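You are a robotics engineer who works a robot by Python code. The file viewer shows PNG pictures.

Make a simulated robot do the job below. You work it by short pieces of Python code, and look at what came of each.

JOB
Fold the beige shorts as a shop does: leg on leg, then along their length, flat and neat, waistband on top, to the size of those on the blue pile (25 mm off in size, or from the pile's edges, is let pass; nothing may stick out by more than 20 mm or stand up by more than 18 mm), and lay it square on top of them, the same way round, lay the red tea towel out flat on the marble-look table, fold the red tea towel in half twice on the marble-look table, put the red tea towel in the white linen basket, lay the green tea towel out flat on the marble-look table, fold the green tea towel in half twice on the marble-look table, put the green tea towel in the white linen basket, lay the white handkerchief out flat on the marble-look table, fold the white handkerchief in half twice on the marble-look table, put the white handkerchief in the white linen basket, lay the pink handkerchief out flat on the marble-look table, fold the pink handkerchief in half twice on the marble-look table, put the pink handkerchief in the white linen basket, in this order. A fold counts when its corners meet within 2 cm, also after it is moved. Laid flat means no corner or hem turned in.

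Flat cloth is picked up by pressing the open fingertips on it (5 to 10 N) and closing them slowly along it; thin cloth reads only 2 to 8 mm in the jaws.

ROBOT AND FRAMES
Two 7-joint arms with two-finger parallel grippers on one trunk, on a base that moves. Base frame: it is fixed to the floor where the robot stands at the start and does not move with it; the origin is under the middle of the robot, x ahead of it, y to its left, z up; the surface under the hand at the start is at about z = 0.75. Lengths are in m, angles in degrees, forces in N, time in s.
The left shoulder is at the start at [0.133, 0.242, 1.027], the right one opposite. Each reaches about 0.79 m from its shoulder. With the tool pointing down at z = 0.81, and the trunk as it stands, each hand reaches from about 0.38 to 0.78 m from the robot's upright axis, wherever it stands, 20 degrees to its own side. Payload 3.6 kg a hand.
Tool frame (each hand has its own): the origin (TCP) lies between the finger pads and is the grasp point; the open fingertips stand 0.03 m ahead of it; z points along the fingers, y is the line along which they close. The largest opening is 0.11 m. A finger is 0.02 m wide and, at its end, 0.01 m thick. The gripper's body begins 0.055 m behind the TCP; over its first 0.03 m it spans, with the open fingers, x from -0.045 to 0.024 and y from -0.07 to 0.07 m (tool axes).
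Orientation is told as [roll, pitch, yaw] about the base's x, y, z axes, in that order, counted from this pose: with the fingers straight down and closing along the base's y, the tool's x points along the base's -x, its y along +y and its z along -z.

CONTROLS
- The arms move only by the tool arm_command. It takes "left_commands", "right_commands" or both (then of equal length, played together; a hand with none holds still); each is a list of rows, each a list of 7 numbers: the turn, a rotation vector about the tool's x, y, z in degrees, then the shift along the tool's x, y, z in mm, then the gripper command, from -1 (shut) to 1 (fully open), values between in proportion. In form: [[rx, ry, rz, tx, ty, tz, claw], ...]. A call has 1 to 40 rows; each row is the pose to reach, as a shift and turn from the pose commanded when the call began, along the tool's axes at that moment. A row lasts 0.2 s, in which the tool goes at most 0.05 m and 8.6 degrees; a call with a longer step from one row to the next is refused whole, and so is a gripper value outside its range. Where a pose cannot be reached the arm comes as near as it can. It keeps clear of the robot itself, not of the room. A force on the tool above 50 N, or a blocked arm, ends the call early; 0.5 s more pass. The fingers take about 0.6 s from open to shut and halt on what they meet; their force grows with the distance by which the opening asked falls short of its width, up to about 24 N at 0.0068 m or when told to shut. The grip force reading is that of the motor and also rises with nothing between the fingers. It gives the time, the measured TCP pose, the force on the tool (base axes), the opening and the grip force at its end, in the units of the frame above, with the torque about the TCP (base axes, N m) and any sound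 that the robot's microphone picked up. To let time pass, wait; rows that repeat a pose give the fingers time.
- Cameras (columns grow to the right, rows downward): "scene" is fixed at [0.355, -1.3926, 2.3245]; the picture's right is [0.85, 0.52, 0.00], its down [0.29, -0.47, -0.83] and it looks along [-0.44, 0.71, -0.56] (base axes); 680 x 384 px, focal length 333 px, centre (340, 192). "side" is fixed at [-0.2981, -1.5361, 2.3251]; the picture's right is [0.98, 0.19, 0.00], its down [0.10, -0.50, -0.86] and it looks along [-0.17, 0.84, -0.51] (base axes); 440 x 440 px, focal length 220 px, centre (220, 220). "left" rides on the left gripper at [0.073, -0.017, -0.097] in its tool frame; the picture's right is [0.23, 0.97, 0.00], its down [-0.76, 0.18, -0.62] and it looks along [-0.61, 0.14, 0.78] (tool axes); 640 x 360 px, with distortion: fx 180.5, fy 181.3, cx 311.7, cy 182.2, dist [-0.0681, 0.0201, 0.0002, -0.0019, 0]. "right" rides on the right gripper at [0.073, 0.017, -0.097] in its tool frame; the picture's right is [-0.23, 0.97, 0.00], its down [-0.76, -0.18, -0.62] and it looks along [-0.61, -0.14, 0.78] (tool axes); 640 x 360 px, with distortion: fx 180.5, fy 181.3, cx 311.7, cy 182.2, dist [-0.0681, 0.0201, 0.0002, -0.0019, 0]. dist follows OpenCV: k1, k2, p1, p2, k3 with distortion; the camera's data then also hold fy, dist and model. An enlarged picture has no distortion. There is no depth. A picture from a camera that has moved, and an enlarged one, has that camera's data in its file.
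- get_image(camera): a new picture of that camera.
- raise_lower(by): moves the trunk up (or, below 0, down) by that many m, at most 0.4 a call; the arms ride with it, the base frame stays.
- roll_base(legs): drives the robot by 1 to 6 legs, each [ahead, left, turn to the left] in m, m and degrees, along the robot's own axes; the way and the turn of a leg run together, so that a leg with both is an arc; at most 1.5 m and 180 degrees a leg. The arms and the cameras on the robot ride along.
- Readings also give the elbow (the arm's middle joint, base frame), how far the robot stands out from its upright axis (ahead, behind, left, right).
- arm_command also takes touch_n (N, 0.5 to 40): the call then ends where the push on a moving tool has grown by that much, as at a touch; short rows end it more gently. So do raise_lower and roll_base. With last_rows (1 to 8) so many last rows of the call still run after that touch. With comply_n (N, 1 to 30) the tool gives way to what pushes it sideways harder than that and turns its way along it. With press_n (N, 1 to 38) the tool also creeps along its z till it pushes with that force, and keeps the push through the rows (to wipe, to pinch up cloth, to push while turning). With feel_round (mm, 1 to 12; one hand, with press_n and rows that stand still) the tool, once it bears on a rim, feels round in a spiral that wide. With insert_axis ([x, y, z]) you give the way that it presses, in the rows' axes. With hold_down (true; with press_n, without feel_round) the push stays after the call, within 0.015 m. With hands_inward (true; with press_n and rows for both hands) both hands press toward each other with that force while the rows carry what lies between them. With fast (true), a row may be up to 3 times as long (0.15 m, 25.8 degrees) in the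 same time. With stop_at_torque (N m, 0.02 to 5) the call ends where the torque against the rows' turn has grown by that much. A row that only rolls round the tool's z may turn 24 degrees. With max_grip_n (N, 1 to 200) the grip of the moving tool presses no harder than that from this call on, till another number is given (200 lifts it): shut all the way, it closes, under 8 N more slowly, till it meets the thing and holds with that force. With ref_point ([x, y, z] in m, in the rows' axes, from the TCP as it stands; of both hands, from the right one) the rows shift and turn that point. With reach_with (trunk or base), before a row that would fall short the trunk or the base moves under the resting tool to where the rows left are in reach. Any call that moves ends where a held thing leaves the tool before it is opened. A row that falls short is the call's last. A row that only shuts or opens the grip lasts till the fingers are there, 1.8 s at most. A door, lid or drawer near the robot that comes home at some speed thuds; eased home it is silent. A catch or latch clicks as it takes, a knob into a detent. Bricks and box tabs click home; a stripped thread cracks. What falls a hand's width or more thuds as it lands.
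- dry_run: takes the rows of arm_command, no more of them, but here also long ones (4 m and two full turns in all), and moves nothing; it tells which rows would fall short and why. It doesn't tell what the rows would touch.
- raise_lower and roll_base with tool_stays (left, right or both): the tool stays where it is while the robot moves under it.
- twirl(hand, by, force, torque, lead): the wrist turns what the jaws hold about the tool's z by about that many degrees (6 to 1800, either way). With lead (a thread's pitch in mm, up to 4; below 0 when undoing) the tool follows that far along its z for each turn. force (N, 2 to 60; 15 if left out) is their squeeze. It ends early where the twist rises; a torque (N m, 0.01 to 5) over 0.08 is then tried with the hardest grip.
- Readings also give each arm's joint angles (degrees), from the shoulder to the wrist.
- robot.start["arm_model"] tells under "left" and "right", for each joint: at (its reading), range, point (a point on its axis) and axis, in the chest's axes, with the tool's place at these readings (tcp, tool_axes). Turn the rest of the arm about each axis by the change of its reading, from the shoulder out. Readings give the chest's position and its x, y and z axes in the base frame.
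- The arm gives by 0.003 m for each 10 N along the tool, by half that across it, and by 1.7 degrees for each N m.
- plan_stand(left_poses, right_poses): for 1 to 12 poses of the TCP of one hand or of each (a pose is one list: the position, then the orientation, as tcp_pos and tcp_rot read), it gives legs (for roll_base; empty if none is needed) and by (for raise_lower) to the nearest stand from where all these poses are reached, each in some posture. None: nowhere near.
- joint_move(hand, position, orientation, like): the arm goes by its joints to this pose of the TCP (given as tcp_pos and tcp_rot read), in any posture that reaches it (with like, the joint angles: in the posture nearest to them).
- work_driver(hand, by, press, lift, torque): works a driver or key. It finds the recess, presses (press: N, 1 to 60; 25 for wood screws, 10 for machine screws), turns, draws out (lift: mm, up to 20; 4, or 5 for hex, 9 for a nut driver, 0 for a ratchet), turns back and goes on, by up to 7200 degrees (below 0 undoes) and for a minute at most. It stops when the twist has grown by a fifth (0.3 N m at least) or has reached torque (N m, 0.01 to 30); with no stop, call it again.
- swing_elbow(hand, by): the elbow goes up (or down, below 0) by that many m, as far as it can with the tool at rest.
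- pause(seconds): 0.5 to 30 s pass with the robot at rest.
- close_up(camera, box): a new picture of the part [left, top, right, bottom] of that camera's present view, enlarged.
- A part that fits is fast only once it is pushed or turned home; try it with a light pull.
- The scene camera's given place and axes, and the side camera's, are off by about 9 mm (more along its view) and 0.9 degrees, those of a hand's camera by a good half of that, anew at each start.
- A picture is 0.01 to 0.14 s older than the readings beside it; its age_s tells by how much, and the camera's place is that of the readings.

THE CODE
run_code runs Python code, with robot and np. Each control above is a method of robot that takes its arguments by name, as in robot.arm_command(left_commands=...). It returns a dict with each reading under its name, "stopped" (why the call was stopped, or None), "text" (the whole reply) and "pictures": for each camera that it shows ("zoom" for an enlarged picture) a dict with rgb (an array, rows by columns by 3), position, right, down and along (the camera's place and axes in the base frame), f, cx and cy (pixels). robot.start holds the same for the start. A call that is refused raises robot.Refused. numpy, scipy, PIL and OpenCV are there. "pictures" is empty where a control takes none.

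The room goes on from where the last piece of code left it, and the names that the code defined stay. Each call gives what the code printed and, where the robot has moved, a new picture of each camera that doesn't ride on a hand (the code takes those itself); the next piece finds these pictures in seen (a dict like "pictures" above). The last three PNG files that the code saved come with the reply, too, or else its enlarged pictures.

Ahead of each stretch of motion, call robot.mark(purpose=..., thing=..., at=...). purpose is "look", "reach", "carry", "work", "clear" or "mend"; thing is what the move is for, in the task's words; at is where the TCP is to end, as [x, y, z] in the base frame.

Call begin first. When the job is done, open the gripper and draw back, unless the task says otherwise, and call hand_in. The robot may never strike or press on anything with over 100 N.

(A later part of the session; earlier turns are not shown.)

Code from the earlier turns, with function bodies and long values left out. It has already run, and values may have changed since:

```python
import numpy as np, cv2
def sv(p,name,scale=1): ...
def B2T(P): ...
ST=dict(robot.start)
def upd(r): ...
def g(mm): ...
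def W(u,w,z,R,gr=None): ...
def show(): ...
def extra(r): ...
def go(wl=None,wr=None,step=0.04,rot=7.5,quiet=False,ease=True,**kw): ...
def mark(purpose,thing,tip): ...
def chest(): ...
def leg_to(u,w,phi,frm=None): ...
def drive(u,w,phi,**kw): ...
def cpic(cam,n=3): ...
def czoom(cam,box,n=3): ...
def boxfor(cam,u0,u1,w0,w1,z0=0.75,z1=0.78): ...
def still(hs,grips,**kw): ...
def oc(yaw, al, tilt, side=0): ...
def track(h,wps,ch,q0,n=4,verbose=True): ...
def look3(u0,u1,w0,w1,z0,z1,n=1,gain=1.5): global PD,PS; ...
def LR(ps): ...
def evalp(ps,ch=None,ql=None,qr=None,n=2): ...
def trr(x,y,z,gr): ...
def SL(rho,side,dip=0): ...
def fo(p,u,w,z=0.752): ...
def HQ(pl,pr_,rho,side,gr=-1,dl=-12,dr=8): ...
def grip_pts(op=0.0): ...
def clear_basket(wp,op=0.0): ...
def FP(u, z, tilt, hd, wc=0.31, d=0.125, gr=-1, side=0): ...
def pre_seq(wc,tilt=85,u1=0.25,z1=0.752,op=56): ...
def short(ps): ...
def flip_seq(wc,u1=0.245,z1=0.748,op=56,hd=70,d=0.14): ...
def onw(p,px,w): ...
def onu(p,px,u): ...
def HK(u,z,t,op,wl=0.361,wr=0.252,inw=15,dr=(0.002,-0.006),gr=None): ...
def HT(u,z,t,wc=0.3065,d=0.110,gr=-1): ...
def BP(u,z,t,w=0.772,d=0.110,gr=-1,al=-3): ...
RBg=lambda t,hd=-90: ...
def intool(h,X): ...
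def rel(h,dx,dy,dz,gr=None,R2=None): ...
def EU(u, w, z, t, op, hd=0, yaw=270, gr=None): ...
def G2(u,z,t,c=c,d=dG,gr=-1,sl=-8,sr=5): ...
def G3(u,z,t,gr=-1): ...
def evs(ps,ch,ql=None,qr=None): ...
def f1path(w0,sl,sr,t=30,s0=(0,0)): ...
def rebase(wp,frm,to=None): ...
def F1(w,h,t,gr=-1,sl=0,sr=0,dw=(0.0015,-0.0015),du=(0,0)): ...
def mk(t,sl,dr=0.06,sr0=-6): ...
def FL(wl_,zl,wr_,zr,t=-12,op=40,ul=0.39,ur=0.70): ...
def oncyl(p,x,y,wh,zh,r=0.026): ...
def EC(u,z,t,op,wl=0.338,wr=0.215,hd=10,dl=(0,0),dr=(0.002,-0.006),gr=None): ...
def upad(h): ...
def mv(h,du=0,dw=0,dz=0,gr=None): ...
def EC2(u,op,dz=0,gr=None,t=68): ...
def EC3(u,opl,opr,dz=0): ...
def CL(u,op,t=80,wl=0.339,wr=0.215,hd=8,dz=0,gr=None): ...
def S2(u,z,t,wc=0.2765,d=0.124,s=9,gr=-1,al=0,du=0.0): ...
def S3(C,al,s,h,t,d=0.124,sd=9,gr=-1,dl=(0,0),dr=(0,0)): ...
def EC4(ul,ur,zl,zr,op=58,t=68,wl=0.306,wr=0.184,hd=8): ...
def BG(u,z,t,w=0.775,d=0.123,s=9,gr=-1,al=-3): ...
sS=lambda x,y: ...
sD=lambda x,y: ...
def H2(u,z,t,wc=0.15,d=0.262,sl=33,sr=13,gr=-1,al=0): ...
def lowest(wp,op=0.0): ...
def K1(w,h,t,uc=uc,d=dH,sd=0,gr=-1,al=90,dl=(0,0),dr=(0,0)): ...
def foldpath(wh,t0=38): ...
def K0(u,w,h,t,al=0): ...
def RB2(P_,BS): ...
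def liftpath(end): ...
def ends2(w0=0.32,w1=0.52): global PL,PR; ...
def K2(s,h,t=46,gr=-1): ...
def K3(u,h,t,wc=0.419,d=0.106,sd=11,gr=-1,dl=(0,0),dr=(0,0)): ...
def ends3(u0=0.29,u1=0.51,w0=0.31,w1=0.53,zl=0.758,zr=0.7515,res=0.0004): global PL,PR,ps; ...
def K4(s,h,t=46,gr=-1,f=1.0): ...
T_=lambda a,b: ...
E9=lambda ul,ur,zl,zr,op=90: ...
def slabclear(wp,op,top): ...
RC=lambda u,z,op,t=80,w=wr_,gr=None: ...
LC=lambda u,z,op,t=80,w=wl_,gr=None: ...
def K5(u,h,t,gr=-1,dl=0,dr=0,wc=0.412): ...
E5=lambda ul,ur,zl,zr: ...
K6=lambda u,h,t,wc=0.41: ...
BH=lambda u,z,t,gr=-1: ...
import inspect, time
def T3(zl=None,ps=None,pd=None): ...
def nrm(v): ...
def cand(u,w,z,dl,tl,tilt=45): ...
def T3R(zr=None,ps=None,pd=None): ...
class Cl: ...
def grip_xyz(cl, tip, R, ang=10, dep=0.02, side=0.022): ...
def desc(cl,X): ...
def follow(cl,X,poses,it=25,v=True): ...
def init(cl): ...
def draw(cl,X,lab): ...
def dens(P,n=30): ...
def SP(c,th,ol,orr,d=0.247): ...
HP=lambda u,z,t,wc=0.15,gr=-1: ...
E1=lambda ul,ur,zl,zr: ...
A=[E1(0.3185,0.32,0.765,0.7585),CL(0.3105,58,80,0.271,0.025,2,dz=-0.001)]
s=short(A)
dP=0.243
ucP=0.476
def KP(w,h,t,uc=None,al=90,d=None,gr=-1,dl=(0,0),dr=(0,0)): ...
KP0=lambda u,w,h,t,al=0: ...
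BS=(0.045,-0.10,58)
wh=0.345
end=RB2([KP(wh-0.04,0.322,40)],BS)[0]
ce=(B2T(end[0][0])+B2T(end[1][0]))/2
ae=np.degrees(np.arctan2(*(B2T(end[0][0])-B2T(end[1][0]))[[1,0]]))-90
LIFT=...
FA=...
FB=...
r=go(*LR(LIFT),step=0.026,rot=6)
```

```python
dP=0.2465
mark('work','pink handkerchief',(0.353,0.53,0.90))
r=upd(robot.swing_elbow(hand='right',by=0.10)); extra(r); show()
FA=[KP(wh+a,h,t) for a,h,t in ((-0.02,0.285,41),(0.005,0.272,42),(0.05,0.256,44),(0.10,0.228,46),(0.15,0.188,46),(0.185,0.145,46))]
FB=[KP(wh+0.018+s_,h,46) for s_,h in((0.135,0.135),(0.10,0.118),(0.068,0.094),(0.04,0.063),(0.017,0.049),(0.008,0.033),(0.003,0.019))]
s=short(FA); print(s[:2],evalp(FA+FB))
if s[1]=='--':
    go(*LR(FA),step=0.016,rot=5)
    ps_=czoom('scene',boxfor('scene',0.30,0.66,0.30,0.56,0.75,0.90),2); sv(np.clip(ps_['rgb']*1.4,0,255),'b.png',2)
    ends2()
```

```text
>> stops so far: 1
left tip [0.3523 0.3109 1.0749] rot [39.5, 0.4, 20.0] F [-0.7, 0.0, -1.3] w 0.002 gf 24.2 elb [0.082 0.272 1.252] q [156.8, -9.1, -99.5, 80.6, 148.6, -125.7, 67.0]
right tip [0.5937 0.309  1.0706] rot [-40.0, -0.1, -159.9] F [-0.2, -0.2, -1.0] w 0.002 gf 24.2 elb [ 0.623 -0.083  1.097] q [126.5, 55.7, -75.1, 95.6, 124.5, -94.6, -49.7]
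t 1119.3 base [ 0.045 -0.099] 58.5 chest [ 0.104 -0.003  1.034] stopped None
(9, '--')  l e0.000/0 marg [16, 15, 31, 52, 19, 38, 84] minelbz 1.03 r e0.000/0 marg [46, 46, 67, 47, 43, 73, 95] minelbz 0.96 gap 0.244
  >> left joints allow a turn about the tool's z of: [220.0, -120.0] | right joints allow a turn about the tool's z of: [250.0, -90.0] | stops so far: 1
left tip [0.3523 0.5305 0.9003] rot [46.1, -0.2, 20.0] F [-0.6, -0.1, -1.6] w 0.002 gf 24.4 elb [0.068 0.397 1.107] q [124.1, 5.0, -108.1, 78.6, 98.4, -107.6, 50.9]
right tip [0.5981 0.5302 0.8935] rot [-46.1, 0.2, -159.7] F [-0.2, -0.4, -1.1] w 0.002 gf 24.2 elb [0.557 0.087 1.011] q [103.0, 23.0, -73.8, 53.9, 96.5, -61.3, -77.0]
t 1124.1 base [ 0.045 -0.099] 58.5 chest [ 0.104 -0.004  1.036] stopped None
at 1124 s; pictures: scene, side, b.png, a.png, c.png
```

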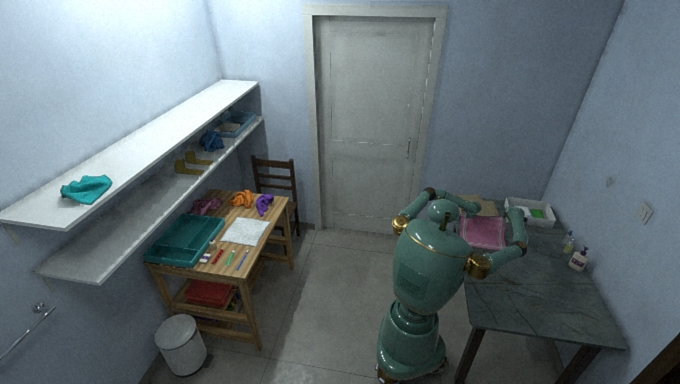

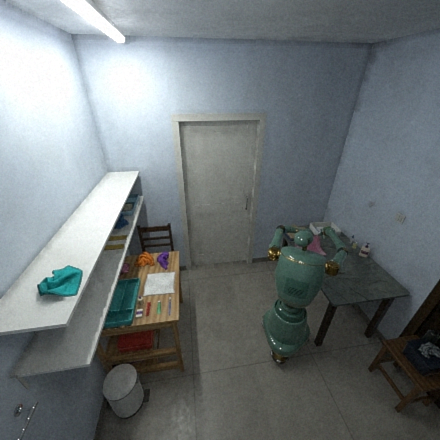

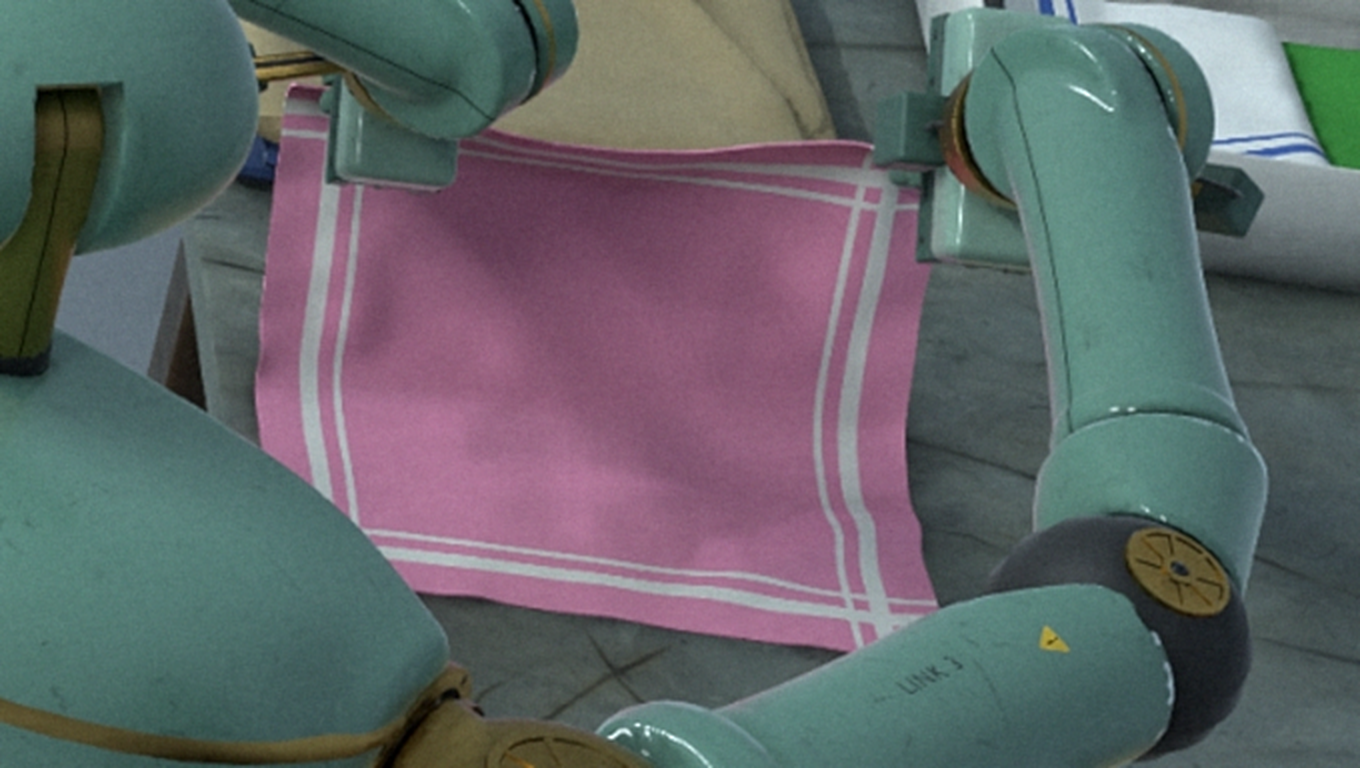

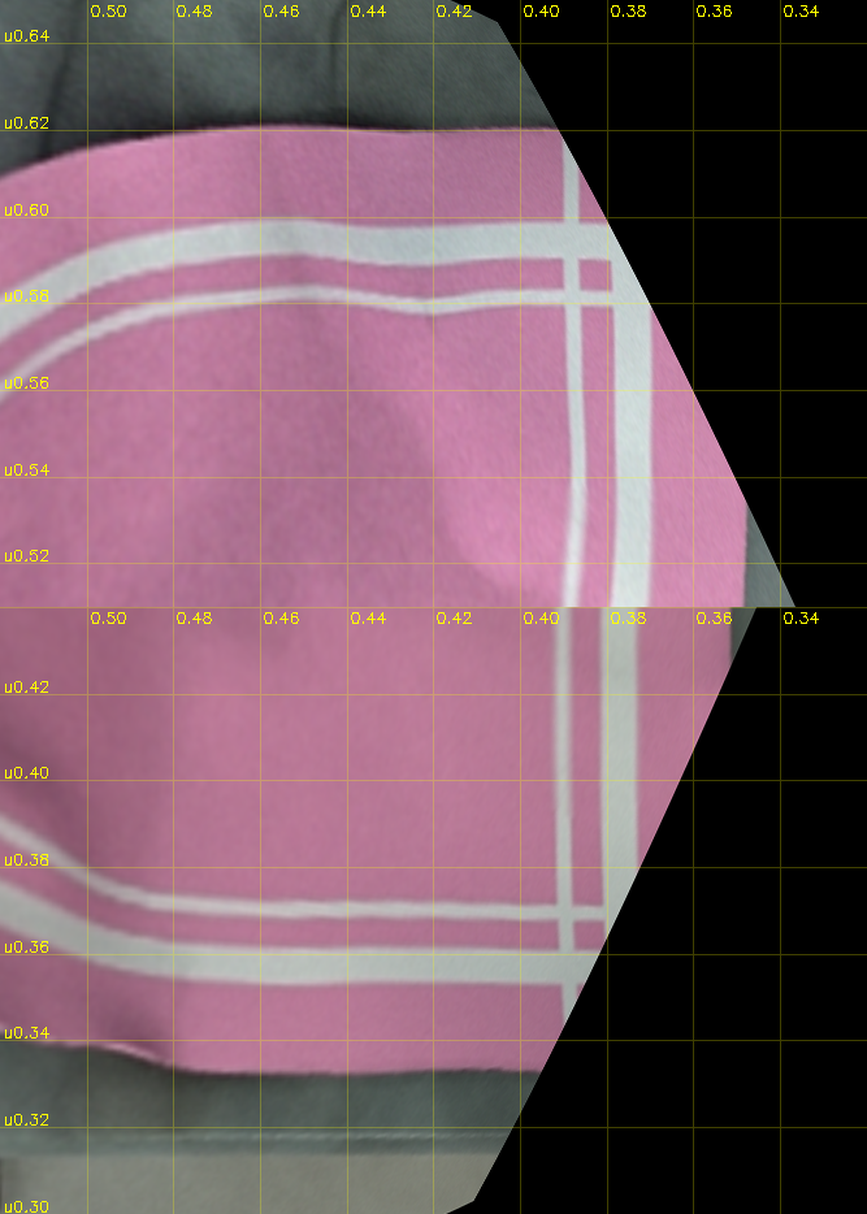

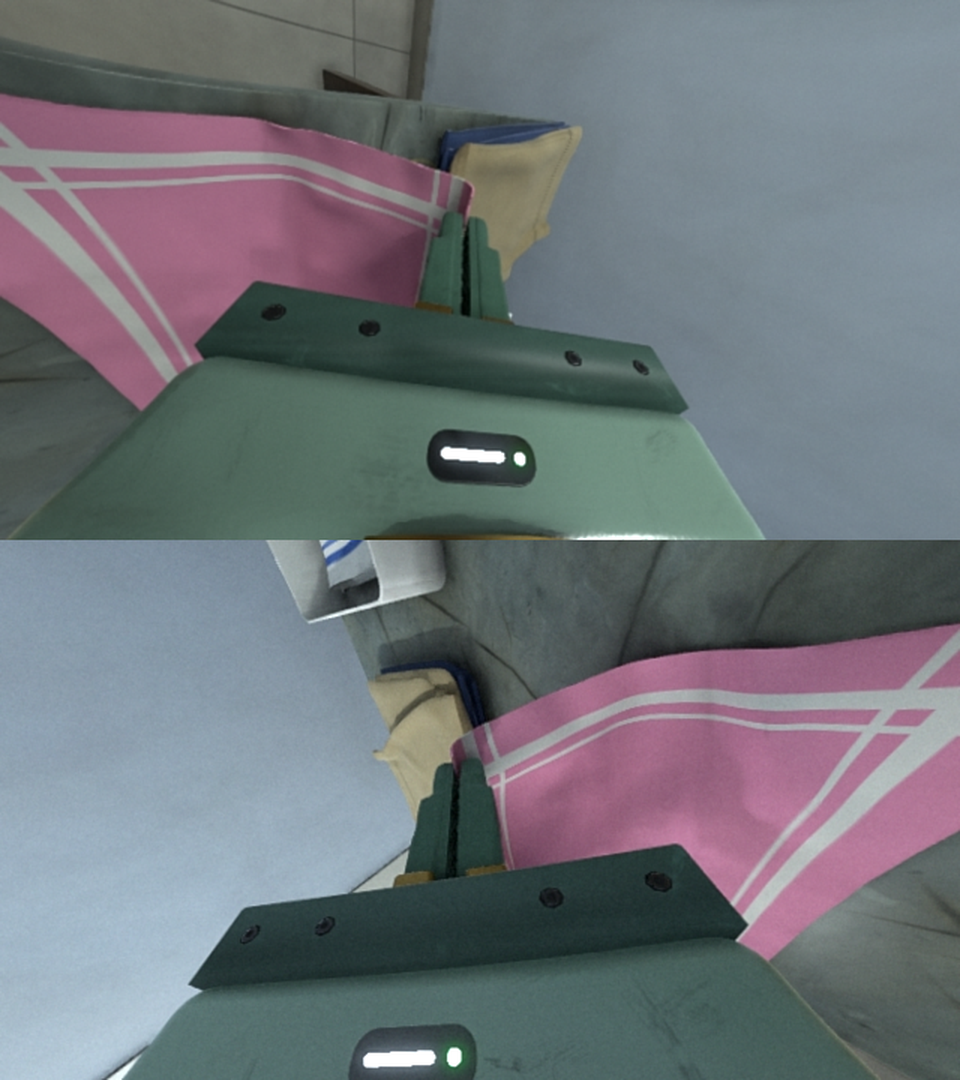

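```python
Cw=0.3625
KF=lambda s_,h,t=46,gr=-1:KP(Cw+s_,h,t,uc=0.476,gr=gr)
FB=[KF(s_,h) for s_,h in((0.135,0.135),(0.10,0.118),(0.068,0.094),(0.04,0.065),(0.018,0.046),(0.008,0.032),(0.003,0.019))]
s=short(FB); print(s[:2],evalp(FB))
if s[1]=='--':
    mark('work','pink handkerchief',(0.353,0.365,0.775))
    go(*LR(FB),step=0.013,rot=5)
    ps_=czoom('scene',boxfor('scene',0.30,0.66,0.30,0.56,0.75,0.82),2); sv(np.clip(ps_['rgb']*1.4,0,255),'b.png',2)
    ends2()
```

```text
(7, '--')  l e0.000/0 marg [44, 15, 31, 52, 59, 38, 84] minelbz 1.03 r e0.000/0 marg [68, 50, 69, 47, 69, 103, 98] minelbz 0.95 gap 0.246
  >> left joints allow a turn about the tool's z of: [270.0, -90.0] | right joints allow a turn about the tool's z of: [240.0, -110.0] | stops so far: 1
left tip [0.3527 0.3647 0.7753] rot [46.0, 0.2, 19.9] F [-0.6, -0.3, -1.5] w 0.002 gf 24.2 elb [0.143 0.342 1.074] q [119.4, -12.6, -119.4, 91.4, 104.6, -111.8, 85.0]
right tip [0.5985 0.3656 0.7689] rot [-46.0, -0.4, -160.0] F [-0.1, -0.1, -0.9] w 0.002 gf 23.9 elb [ 0.621 -0.079  0.957] q [85.7, 54.8, -78.6, 97.3, 77.2, -45.8, -62.1]
t 1128.7 base [ 0.045 -0.099] 58.5 chest [ 0.104 -0.004  1.036] stopped None
at 1129 s; pictures: scene, side, b.png, a.png, c.png
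```

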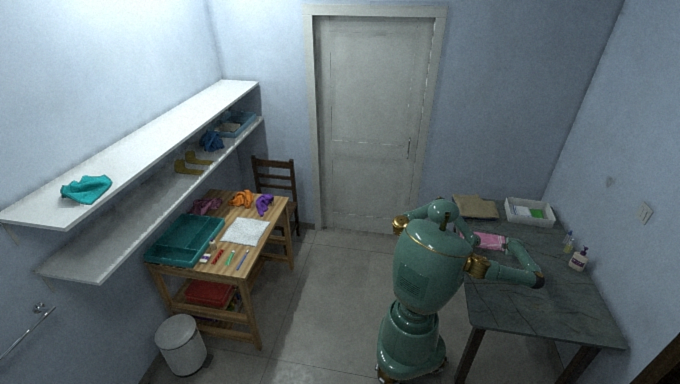

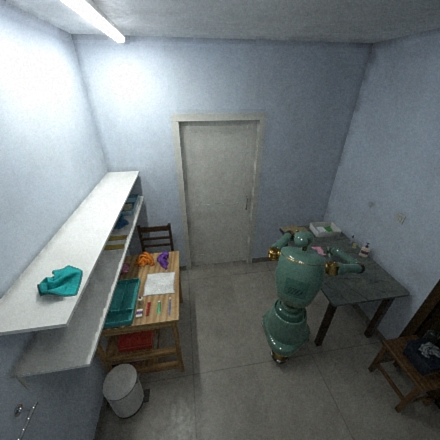

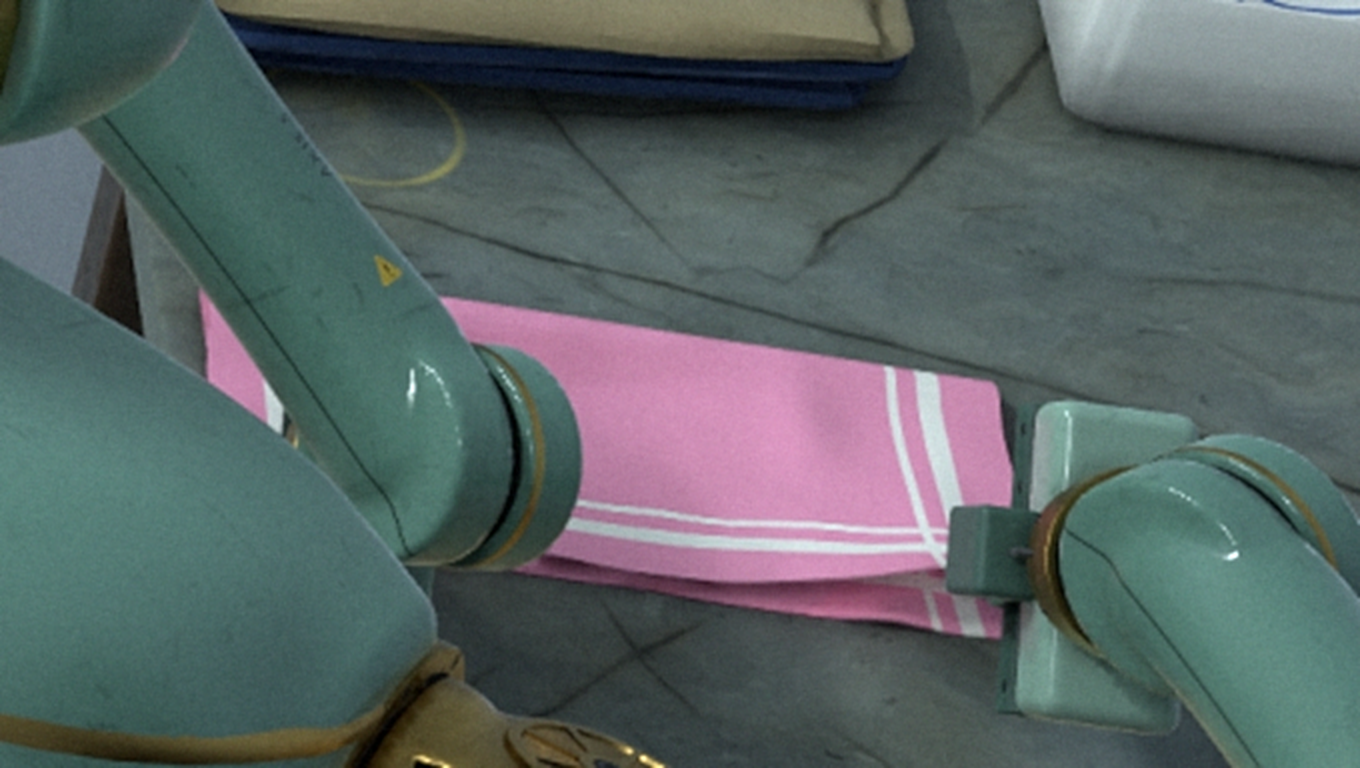

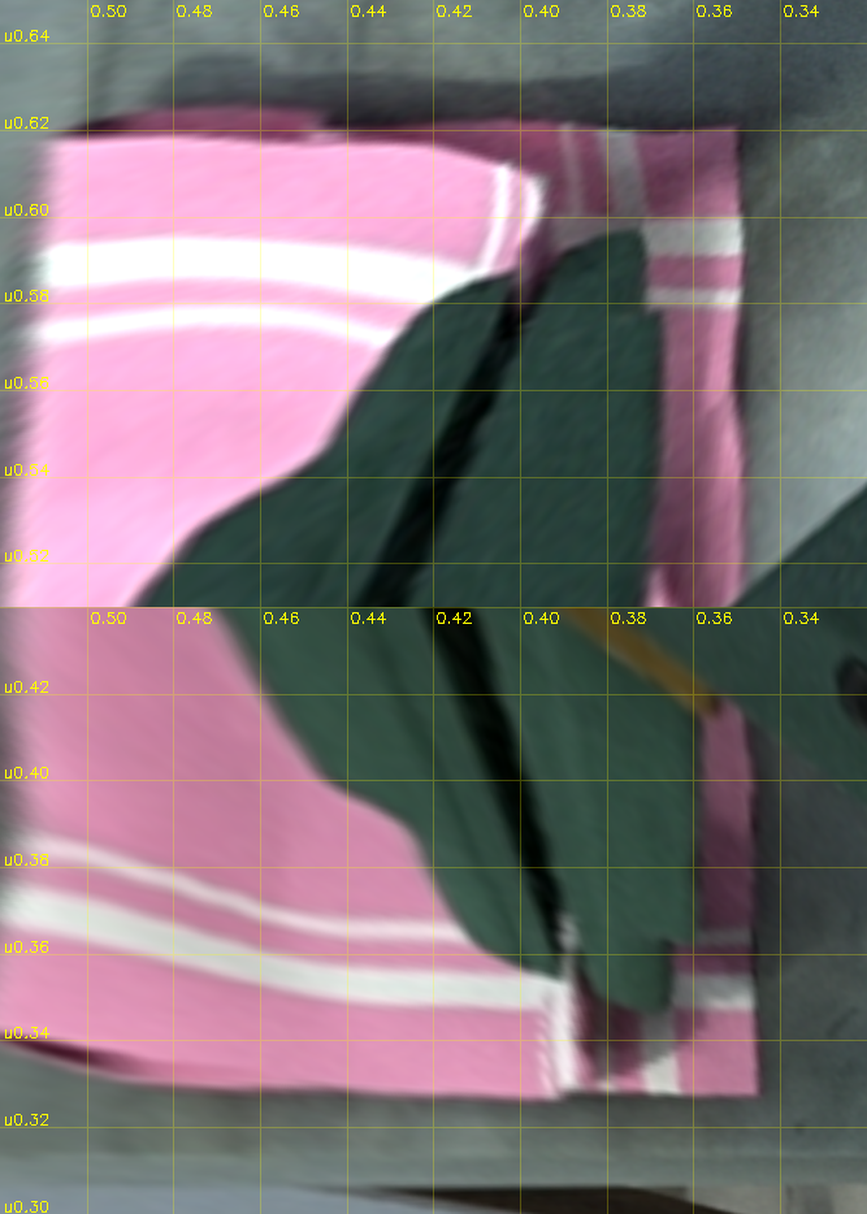

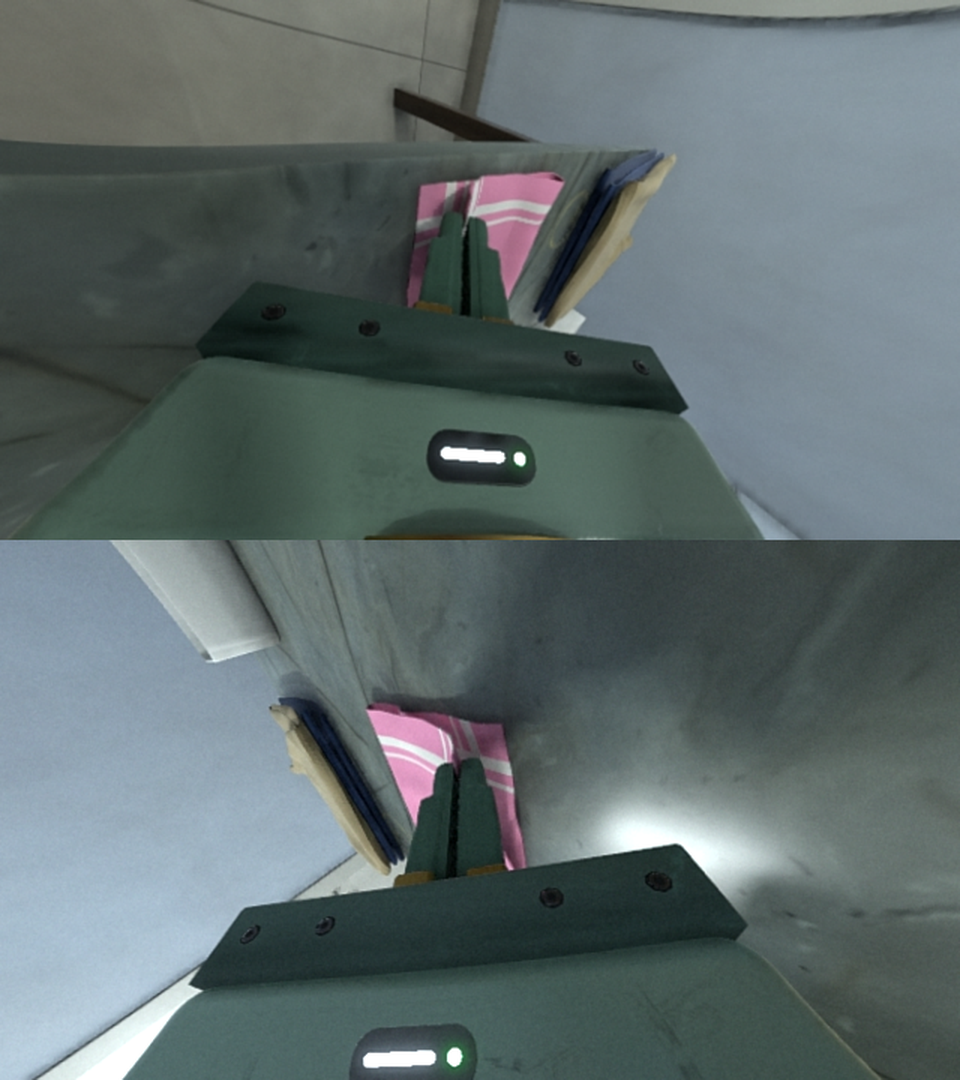

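```python
mark('clear','pink handkerchief',(0.353,0.33,0.84))
still(['left','right'],[g(13.5),g(13.5)])
A=[(mv('left',0,dw,dz),mv('right',0,dw,dz)) for dw,dz in((-16,7),(-32,26),(-36,65))]
go(*LR(A),step=0.013,rot=5)
ps_=czoom('scene',boxfor('scene',0.30,0.66,0.30,0.56,0.75,0.82),2); sv(np.clip(ps_['rgb']*1.3,0,255),'b.png',2)
ends2()
```

```text
>> left_mean force: [-0.56, -0.16, -1.51] | right_mean force: [-0.13, -0.2, -0.9] | left joints allow a turn about the tool's z of: [270.0, -90.0] | right joints allow a turn about the tool's z of: [240.0, -110.0] | stops so far: 1
  >> left joints allow a turn about the tool's z of: [280.0, -90.0] | right joints allow a turn about the tool's z of: [230.0, -110.0] | stops so far: 1
left tip [0.353  0.3292 0.8408] rot [46.0, 0.3, 19.8] F [-0.5, -0.3, -1.9] w 0.0139 gf 0.0 elb [0.144 0.32  1.127] q [130.1, -14.8, -113.9, 95.3, 117.1, -115.7, 87.6]
right tip [0.5988 0.3299 0.8341] rot [-46.0, -0.2, -160.1] F [-0.2, -0.3, -1.1] w 0.0139 gf 0.1 elb [ 0.63  -0.117  0.991] q [93.1, 63.0, -78.4, 107.4, 84.9, -52.9, -59.0]
t 1131.5 base [ 0.045 -0.099] 58.5 chest [ 0.104 -0.004  1.035] stopped None
at 1132 s; pictures: scene, side, b.png, a.png, c.png
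```

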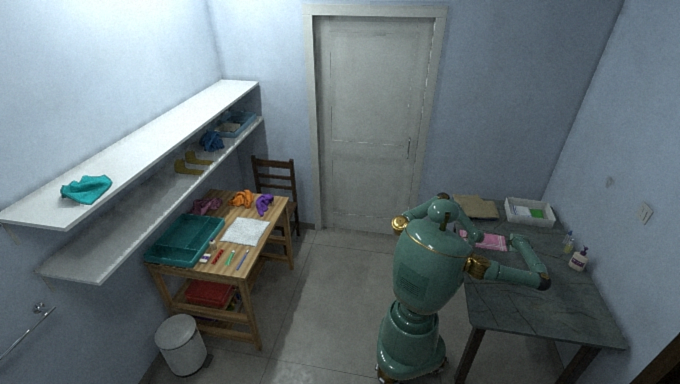

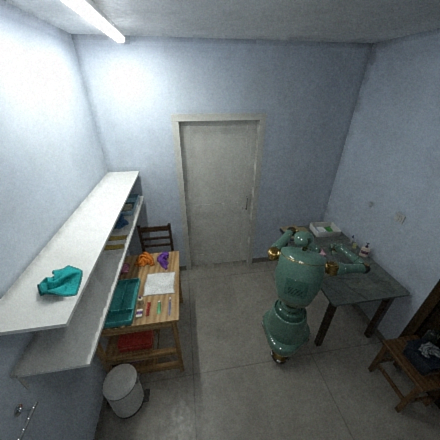

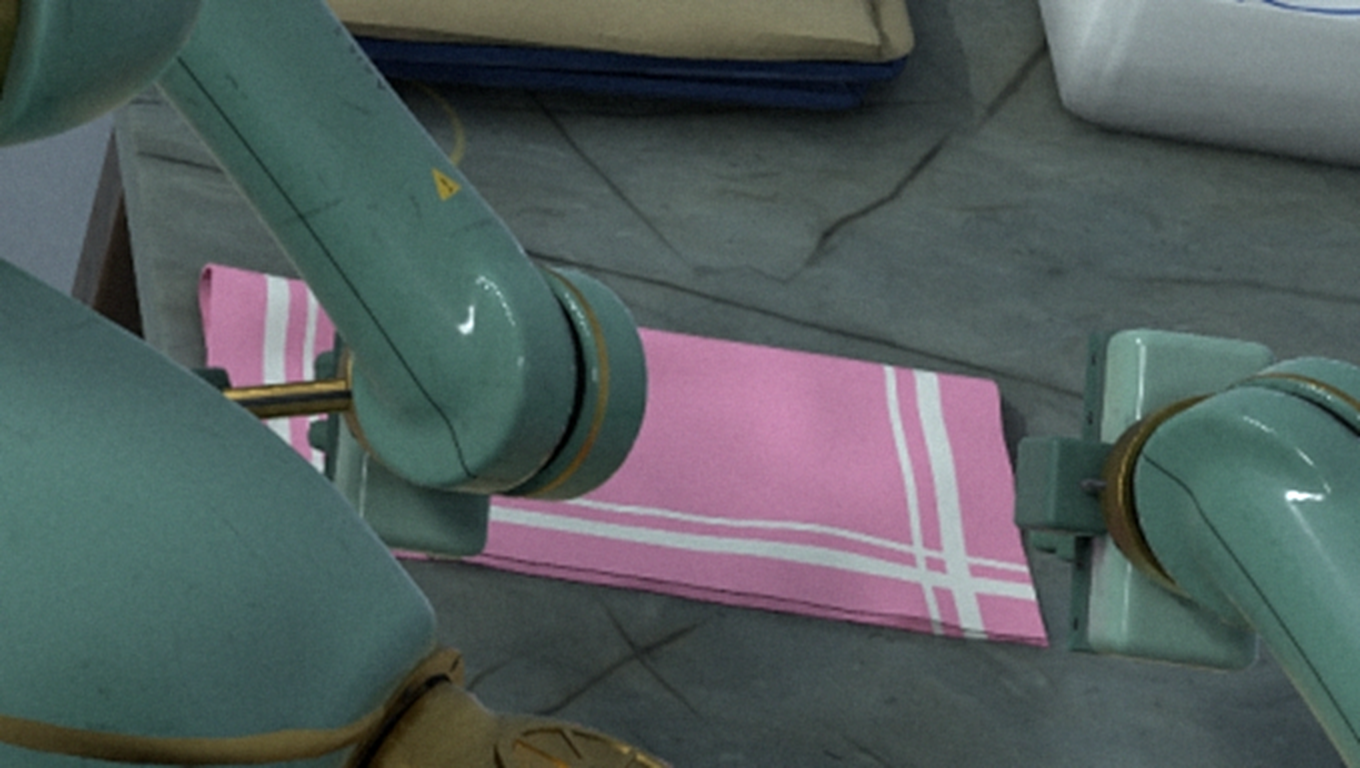

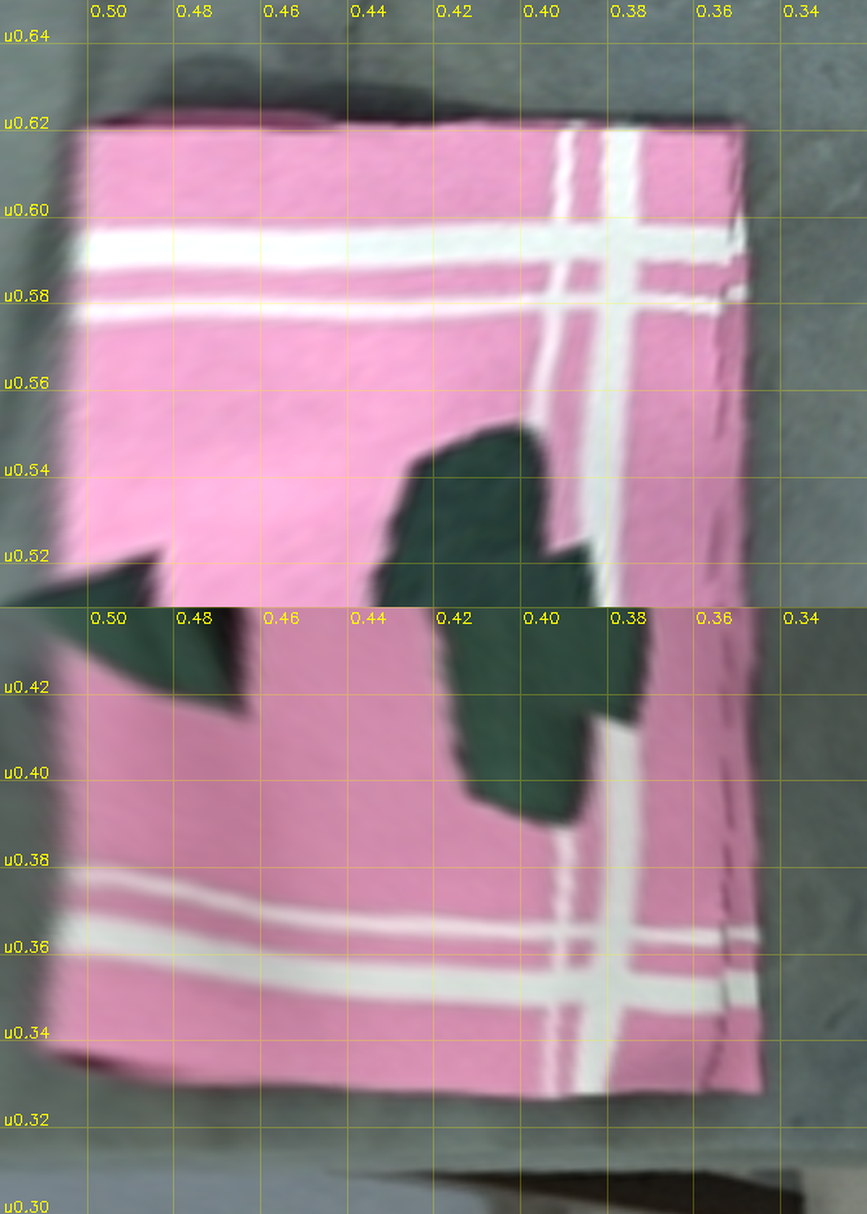

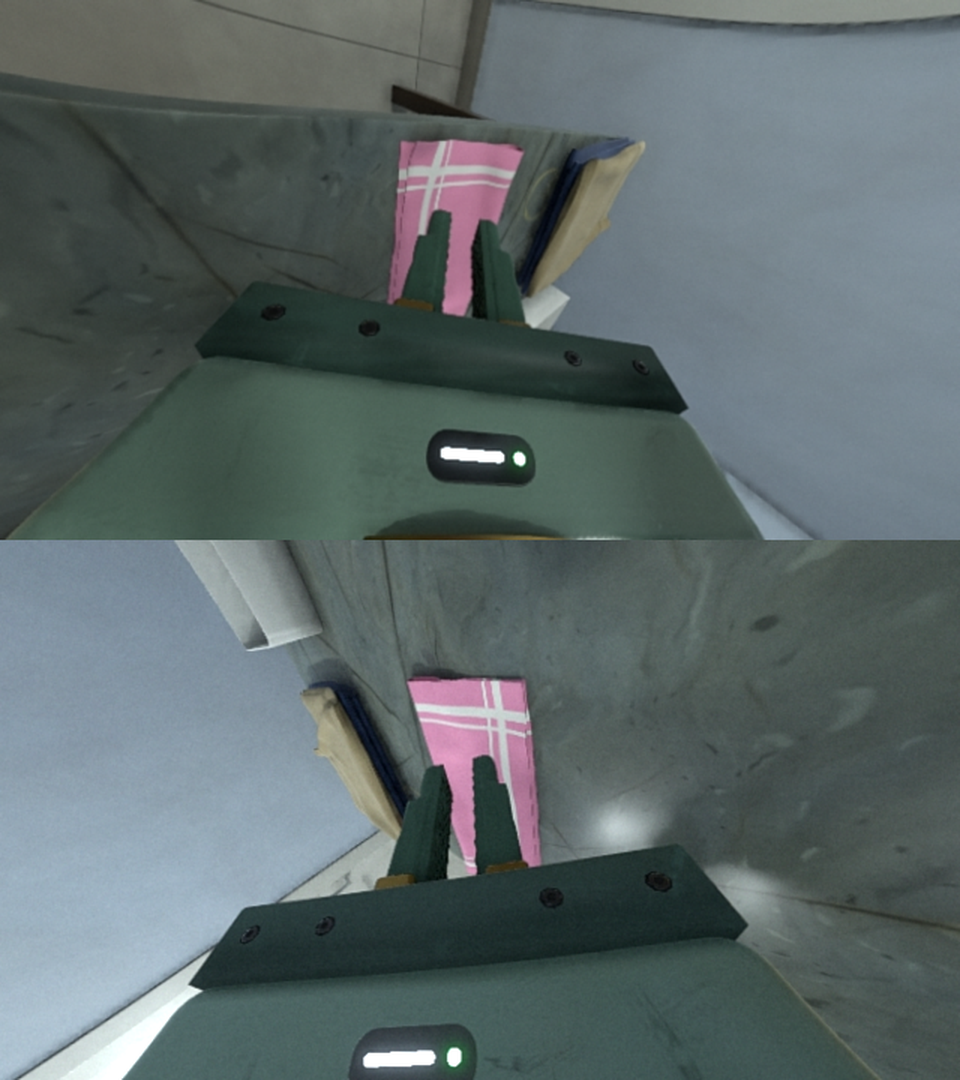

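```python
mark('reach','pink handkerchief',(0.28,0.474,0.76))
drive(-0.242,0.42,0)
wl_,wr_,HD=0.474,0.370,11
E2=lambda ul,ur,zl,zr:EC4(ul,ur,zl,zr,op=58,wl=wl_,wr=wr_,hd=HD)
A=[(W(0.275,0.445,0.815,oc(270,8,58),g(36)),W(0.325,0.265,0.825,oc(-270,22,56),g(34))),(W(0.275,0.475,0.785,oc(270,-7,65),g(52)),W(0.282,0.345,0.785,oc(-270,14,65),g(52))),E2(0.297,0.298,0.787,0.778)]
print([(slabclear(a[0],0.058,0.7555),slabclear(a[1],0.058,0.749),lowest(a[1],0.04)) for a in A])
s=short(A); print(s[:2],evalp(A))
if s[1]=='--':
    go(*LR(A),step=0.026,rot=6)
    ends3(0.29,0.64,0.31,0.53,res=0.0005)
else: print(s[2])
```

```text
>> stops so far: 1 | cut short: leg 1
left tip [0.285  0.3843 0.8406] rot [46.0, 0.4, -38.7] F [-0.5, 0.3, -1.7] w 0.0139 gf 0.0 elb [0.169 0.557 1.127] q [130.0, -14.9, -113.9, 95.3, 117.1, -115.7, 87.6]
right tip [0.4141 0.1751 0.8347] rot [-46.0, -0.2, 141.4] F [-0.3, -0.2, -1.1] w 0.0139 gf 0.2 elb [ 0.05  -0.085  0.991] q [93.1, 63.1, -78.4, 107.5, 84.9, -52.9, -59.0]
t 1135.3 base [-0.243  0.423] -0.3 chest [-0.129  0.423  1.035] stopped None
[((99, 0), (99, 0), 0.8001), ((99, 0), (99, 0), None), ((36.2, 0.278), (35.2, 0.279), None)]
(9, '--')  l e0.000/0 marg [42, 15, 14, 10, 61, 41, 77] minelbz 1.00 r e0.000/0 marg [85, 55, 65, 6, 103, 64, 141] minelbz 0.81 gap 0.143
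  >> left joints allow a turn about the tool's z of: [270.0, -230.0] | right joints allow a turn about the tool's z of: [210.0, -270.0] | stops so far: 1
left tip [0.2864 0.4759 0.7601] rot [67.9, -0.1, -81.1] F [0.8, 0.9, -2.1] w 0.0568 gf 0.1 elb [0.203 0.687 1.044] q [115.5, 7.8, -140.7, 130.0, 44.6, -118.0, 89.1]
right tip [0.2873 0.368  0.7509] rot [-67.8, -0.2, 121.2] F [-0.2, -0.1, -1.2] w 0.0591 gf 0.0 elb [0.078 0.039 0.823] q [60.8, 32.2, -86.8, 128.6, 9.0, -101.3, 22.1]
t 1138.9 base [-0.243  0.423] -0.3 chest [-0.128  0.423  1.034] stopped None
at 1139 s; pictures: scene, side, a.png, b.png, c.png
```

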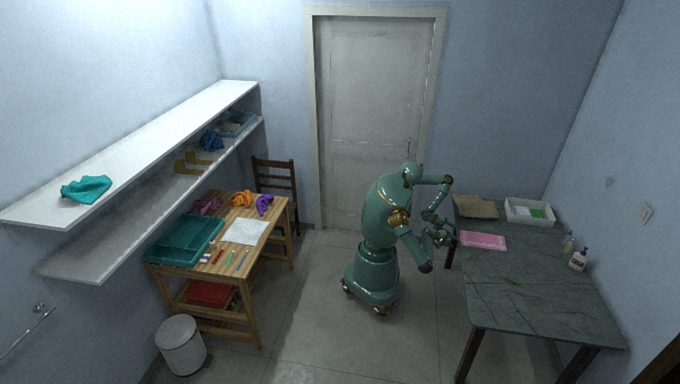

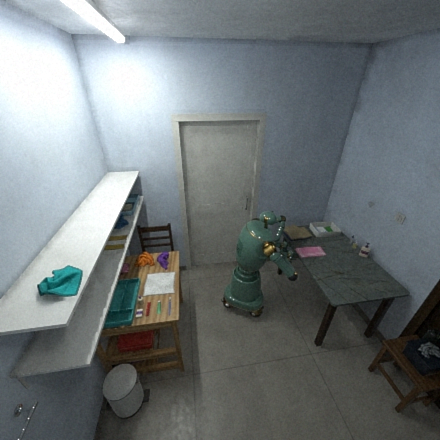

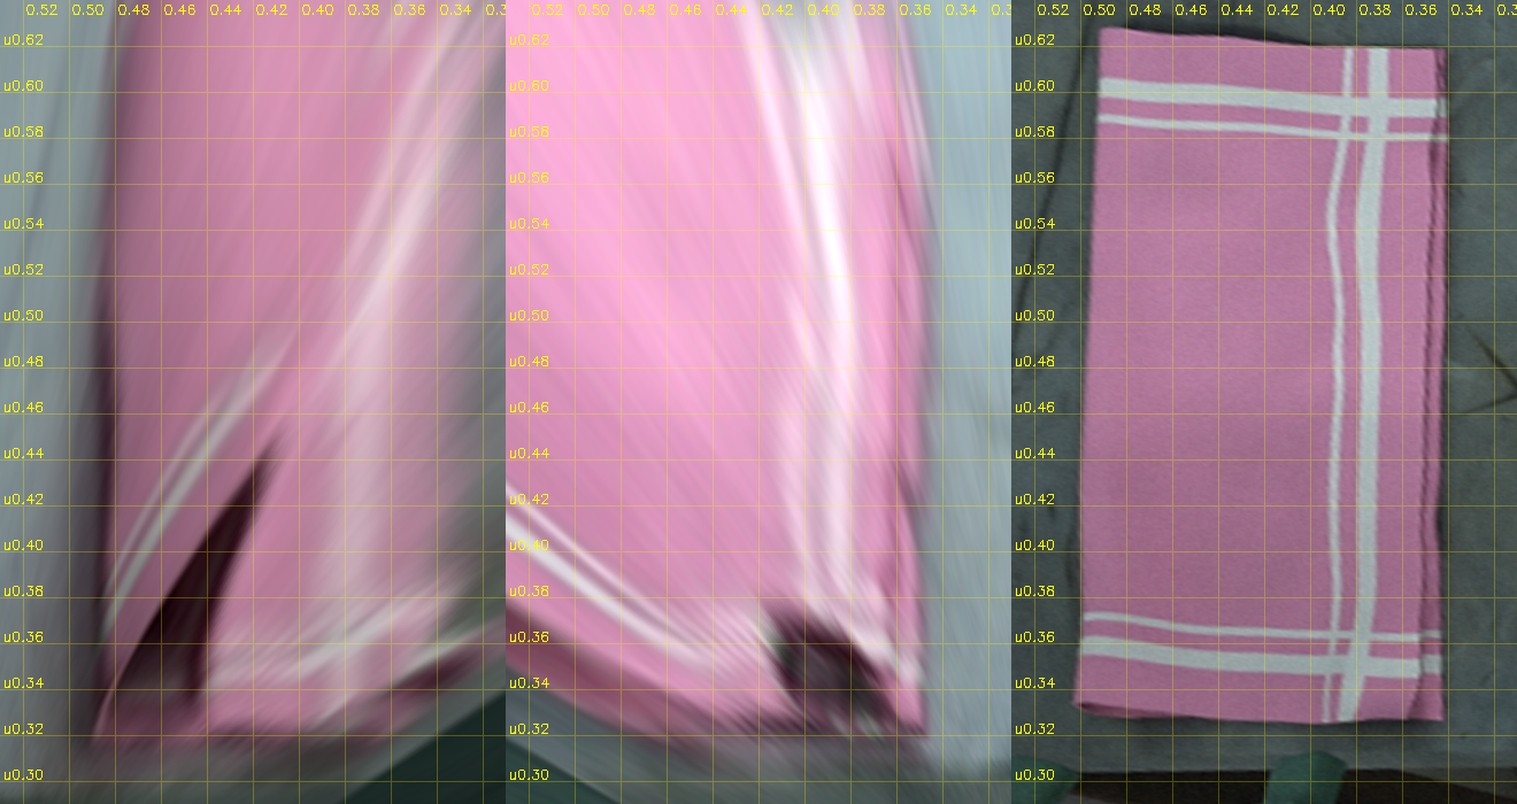

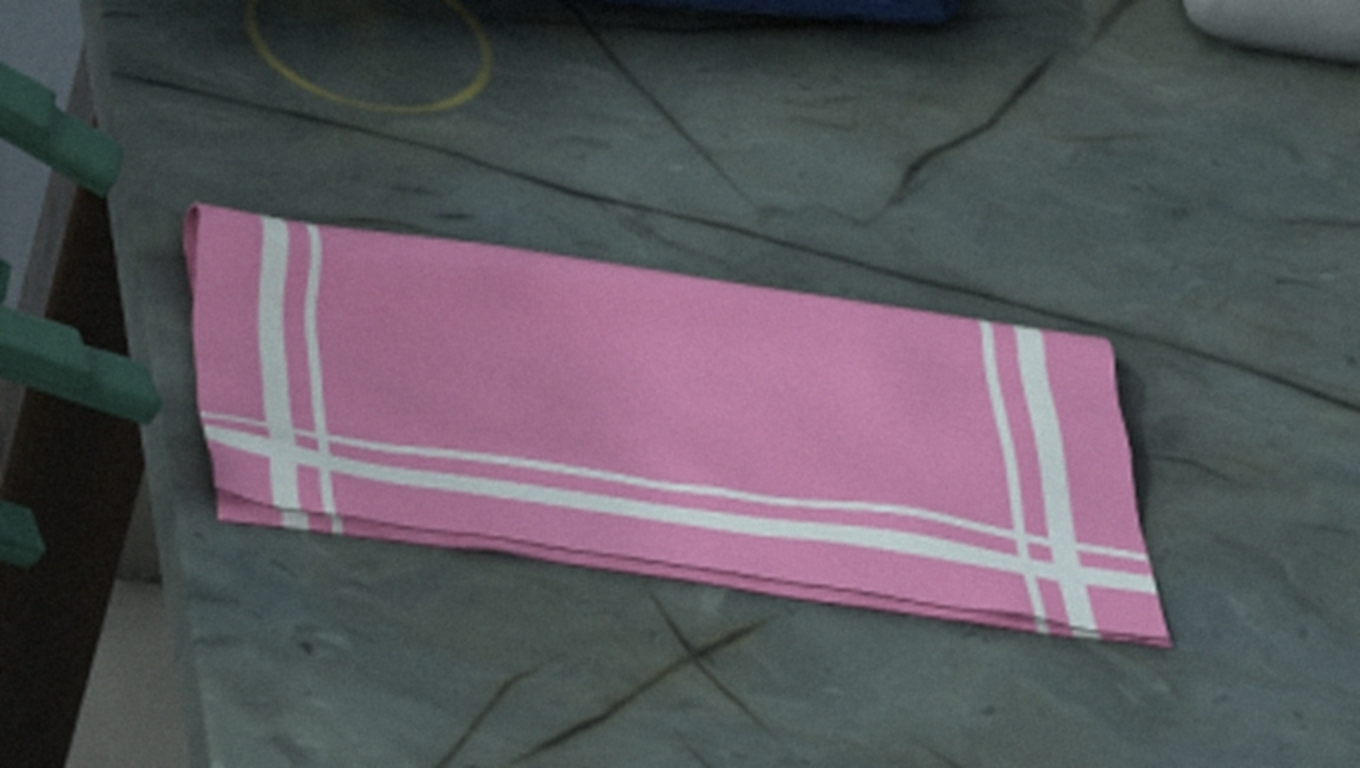

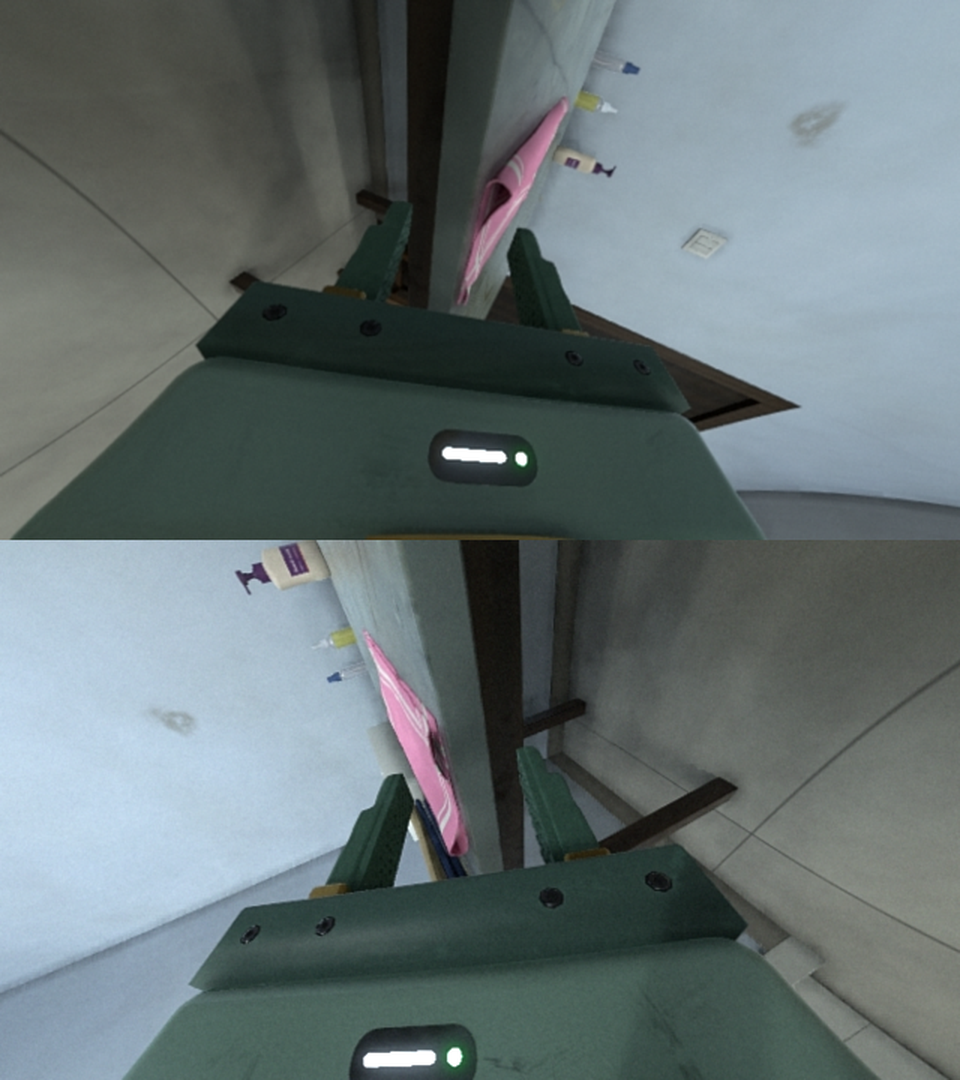

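```python
wl_,wr_,HD=0.4745,0.3715,12
A=[E2(0.325,0.326,0.785,0.775),E2(0.346,0.3465,0.778,0.765),E2(0.3475,0.3475,0.7572,0.7497)]
print([(slabclear(a[0],0.058,0.7555),slabclear(a[1],0.058,0.749)) for a in A])
s=short(A); print(s[:2])
F0={h:np.array(ST[h+'_force']) for h in('left','right')}
if s[1]=='--':
    mark('reach','pink handkerchief',(0.337,0.4745,0.73))
    go(*LR(A),step=0.011,rot=5)
    print({h:np.round(np.array(ST[h+'_force'])-F0[h],1) for h in F0},upad('left'),upad('right'))
    ps_=czoom('scene',boxfor('scene',0.28,0.42,0.32,0.52,0.75,0.80),2); sv(np.clip(ps_['rgb']*1.3,0,255),'b.png',2)
else: print(s[2])
```

```text
[((8.0, 0.306), (7.7, 0.307)), ((1.4, 0.327), (7.5, 0.328)), ((20.0, 0.329), (20.9, 0.329))]
(3, '--')
  >> left joints allow a turn about the tool's z of: [250.0, -230.0] | right joints allow a turn about the tool's z of: [210.0, -250.0] | stops so far: 1
left tip [0.3379 0.477  0.7306] rot [68.3, 0.3, -81.8] F [0.8, 1.1, -1.2] w 0.0584 gf 0.5 elb [0.197 0.728 1.004] q [107.3, 15.6, -135.9, 117.9, 28.4, -102.0, 71.4]
right tip [0.3371 0.3687 0.7235] rot [-68.4, -0.1, 121.7] F [0.0, -0.2, -0.6] w 0.0592 gf 0.2 elb [0.093 0.043 0.837] q [65.1, 31.4, -89.0, 116.7, 5.0, -88.2, 22.4]
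t 1141.1 base [-0.243  0.423] -0.3 chest [-0.129  0.423  1.036] stopped None
{'left': array([0. , 0.2, 0.9]), 'right': array([ 0.2, -0.1,  0.6])} [0.3485 0.4747 0.7577] [0.3477 0.3709 0.751 ]
at 1141 s; pictures: scene, side, b.png
```

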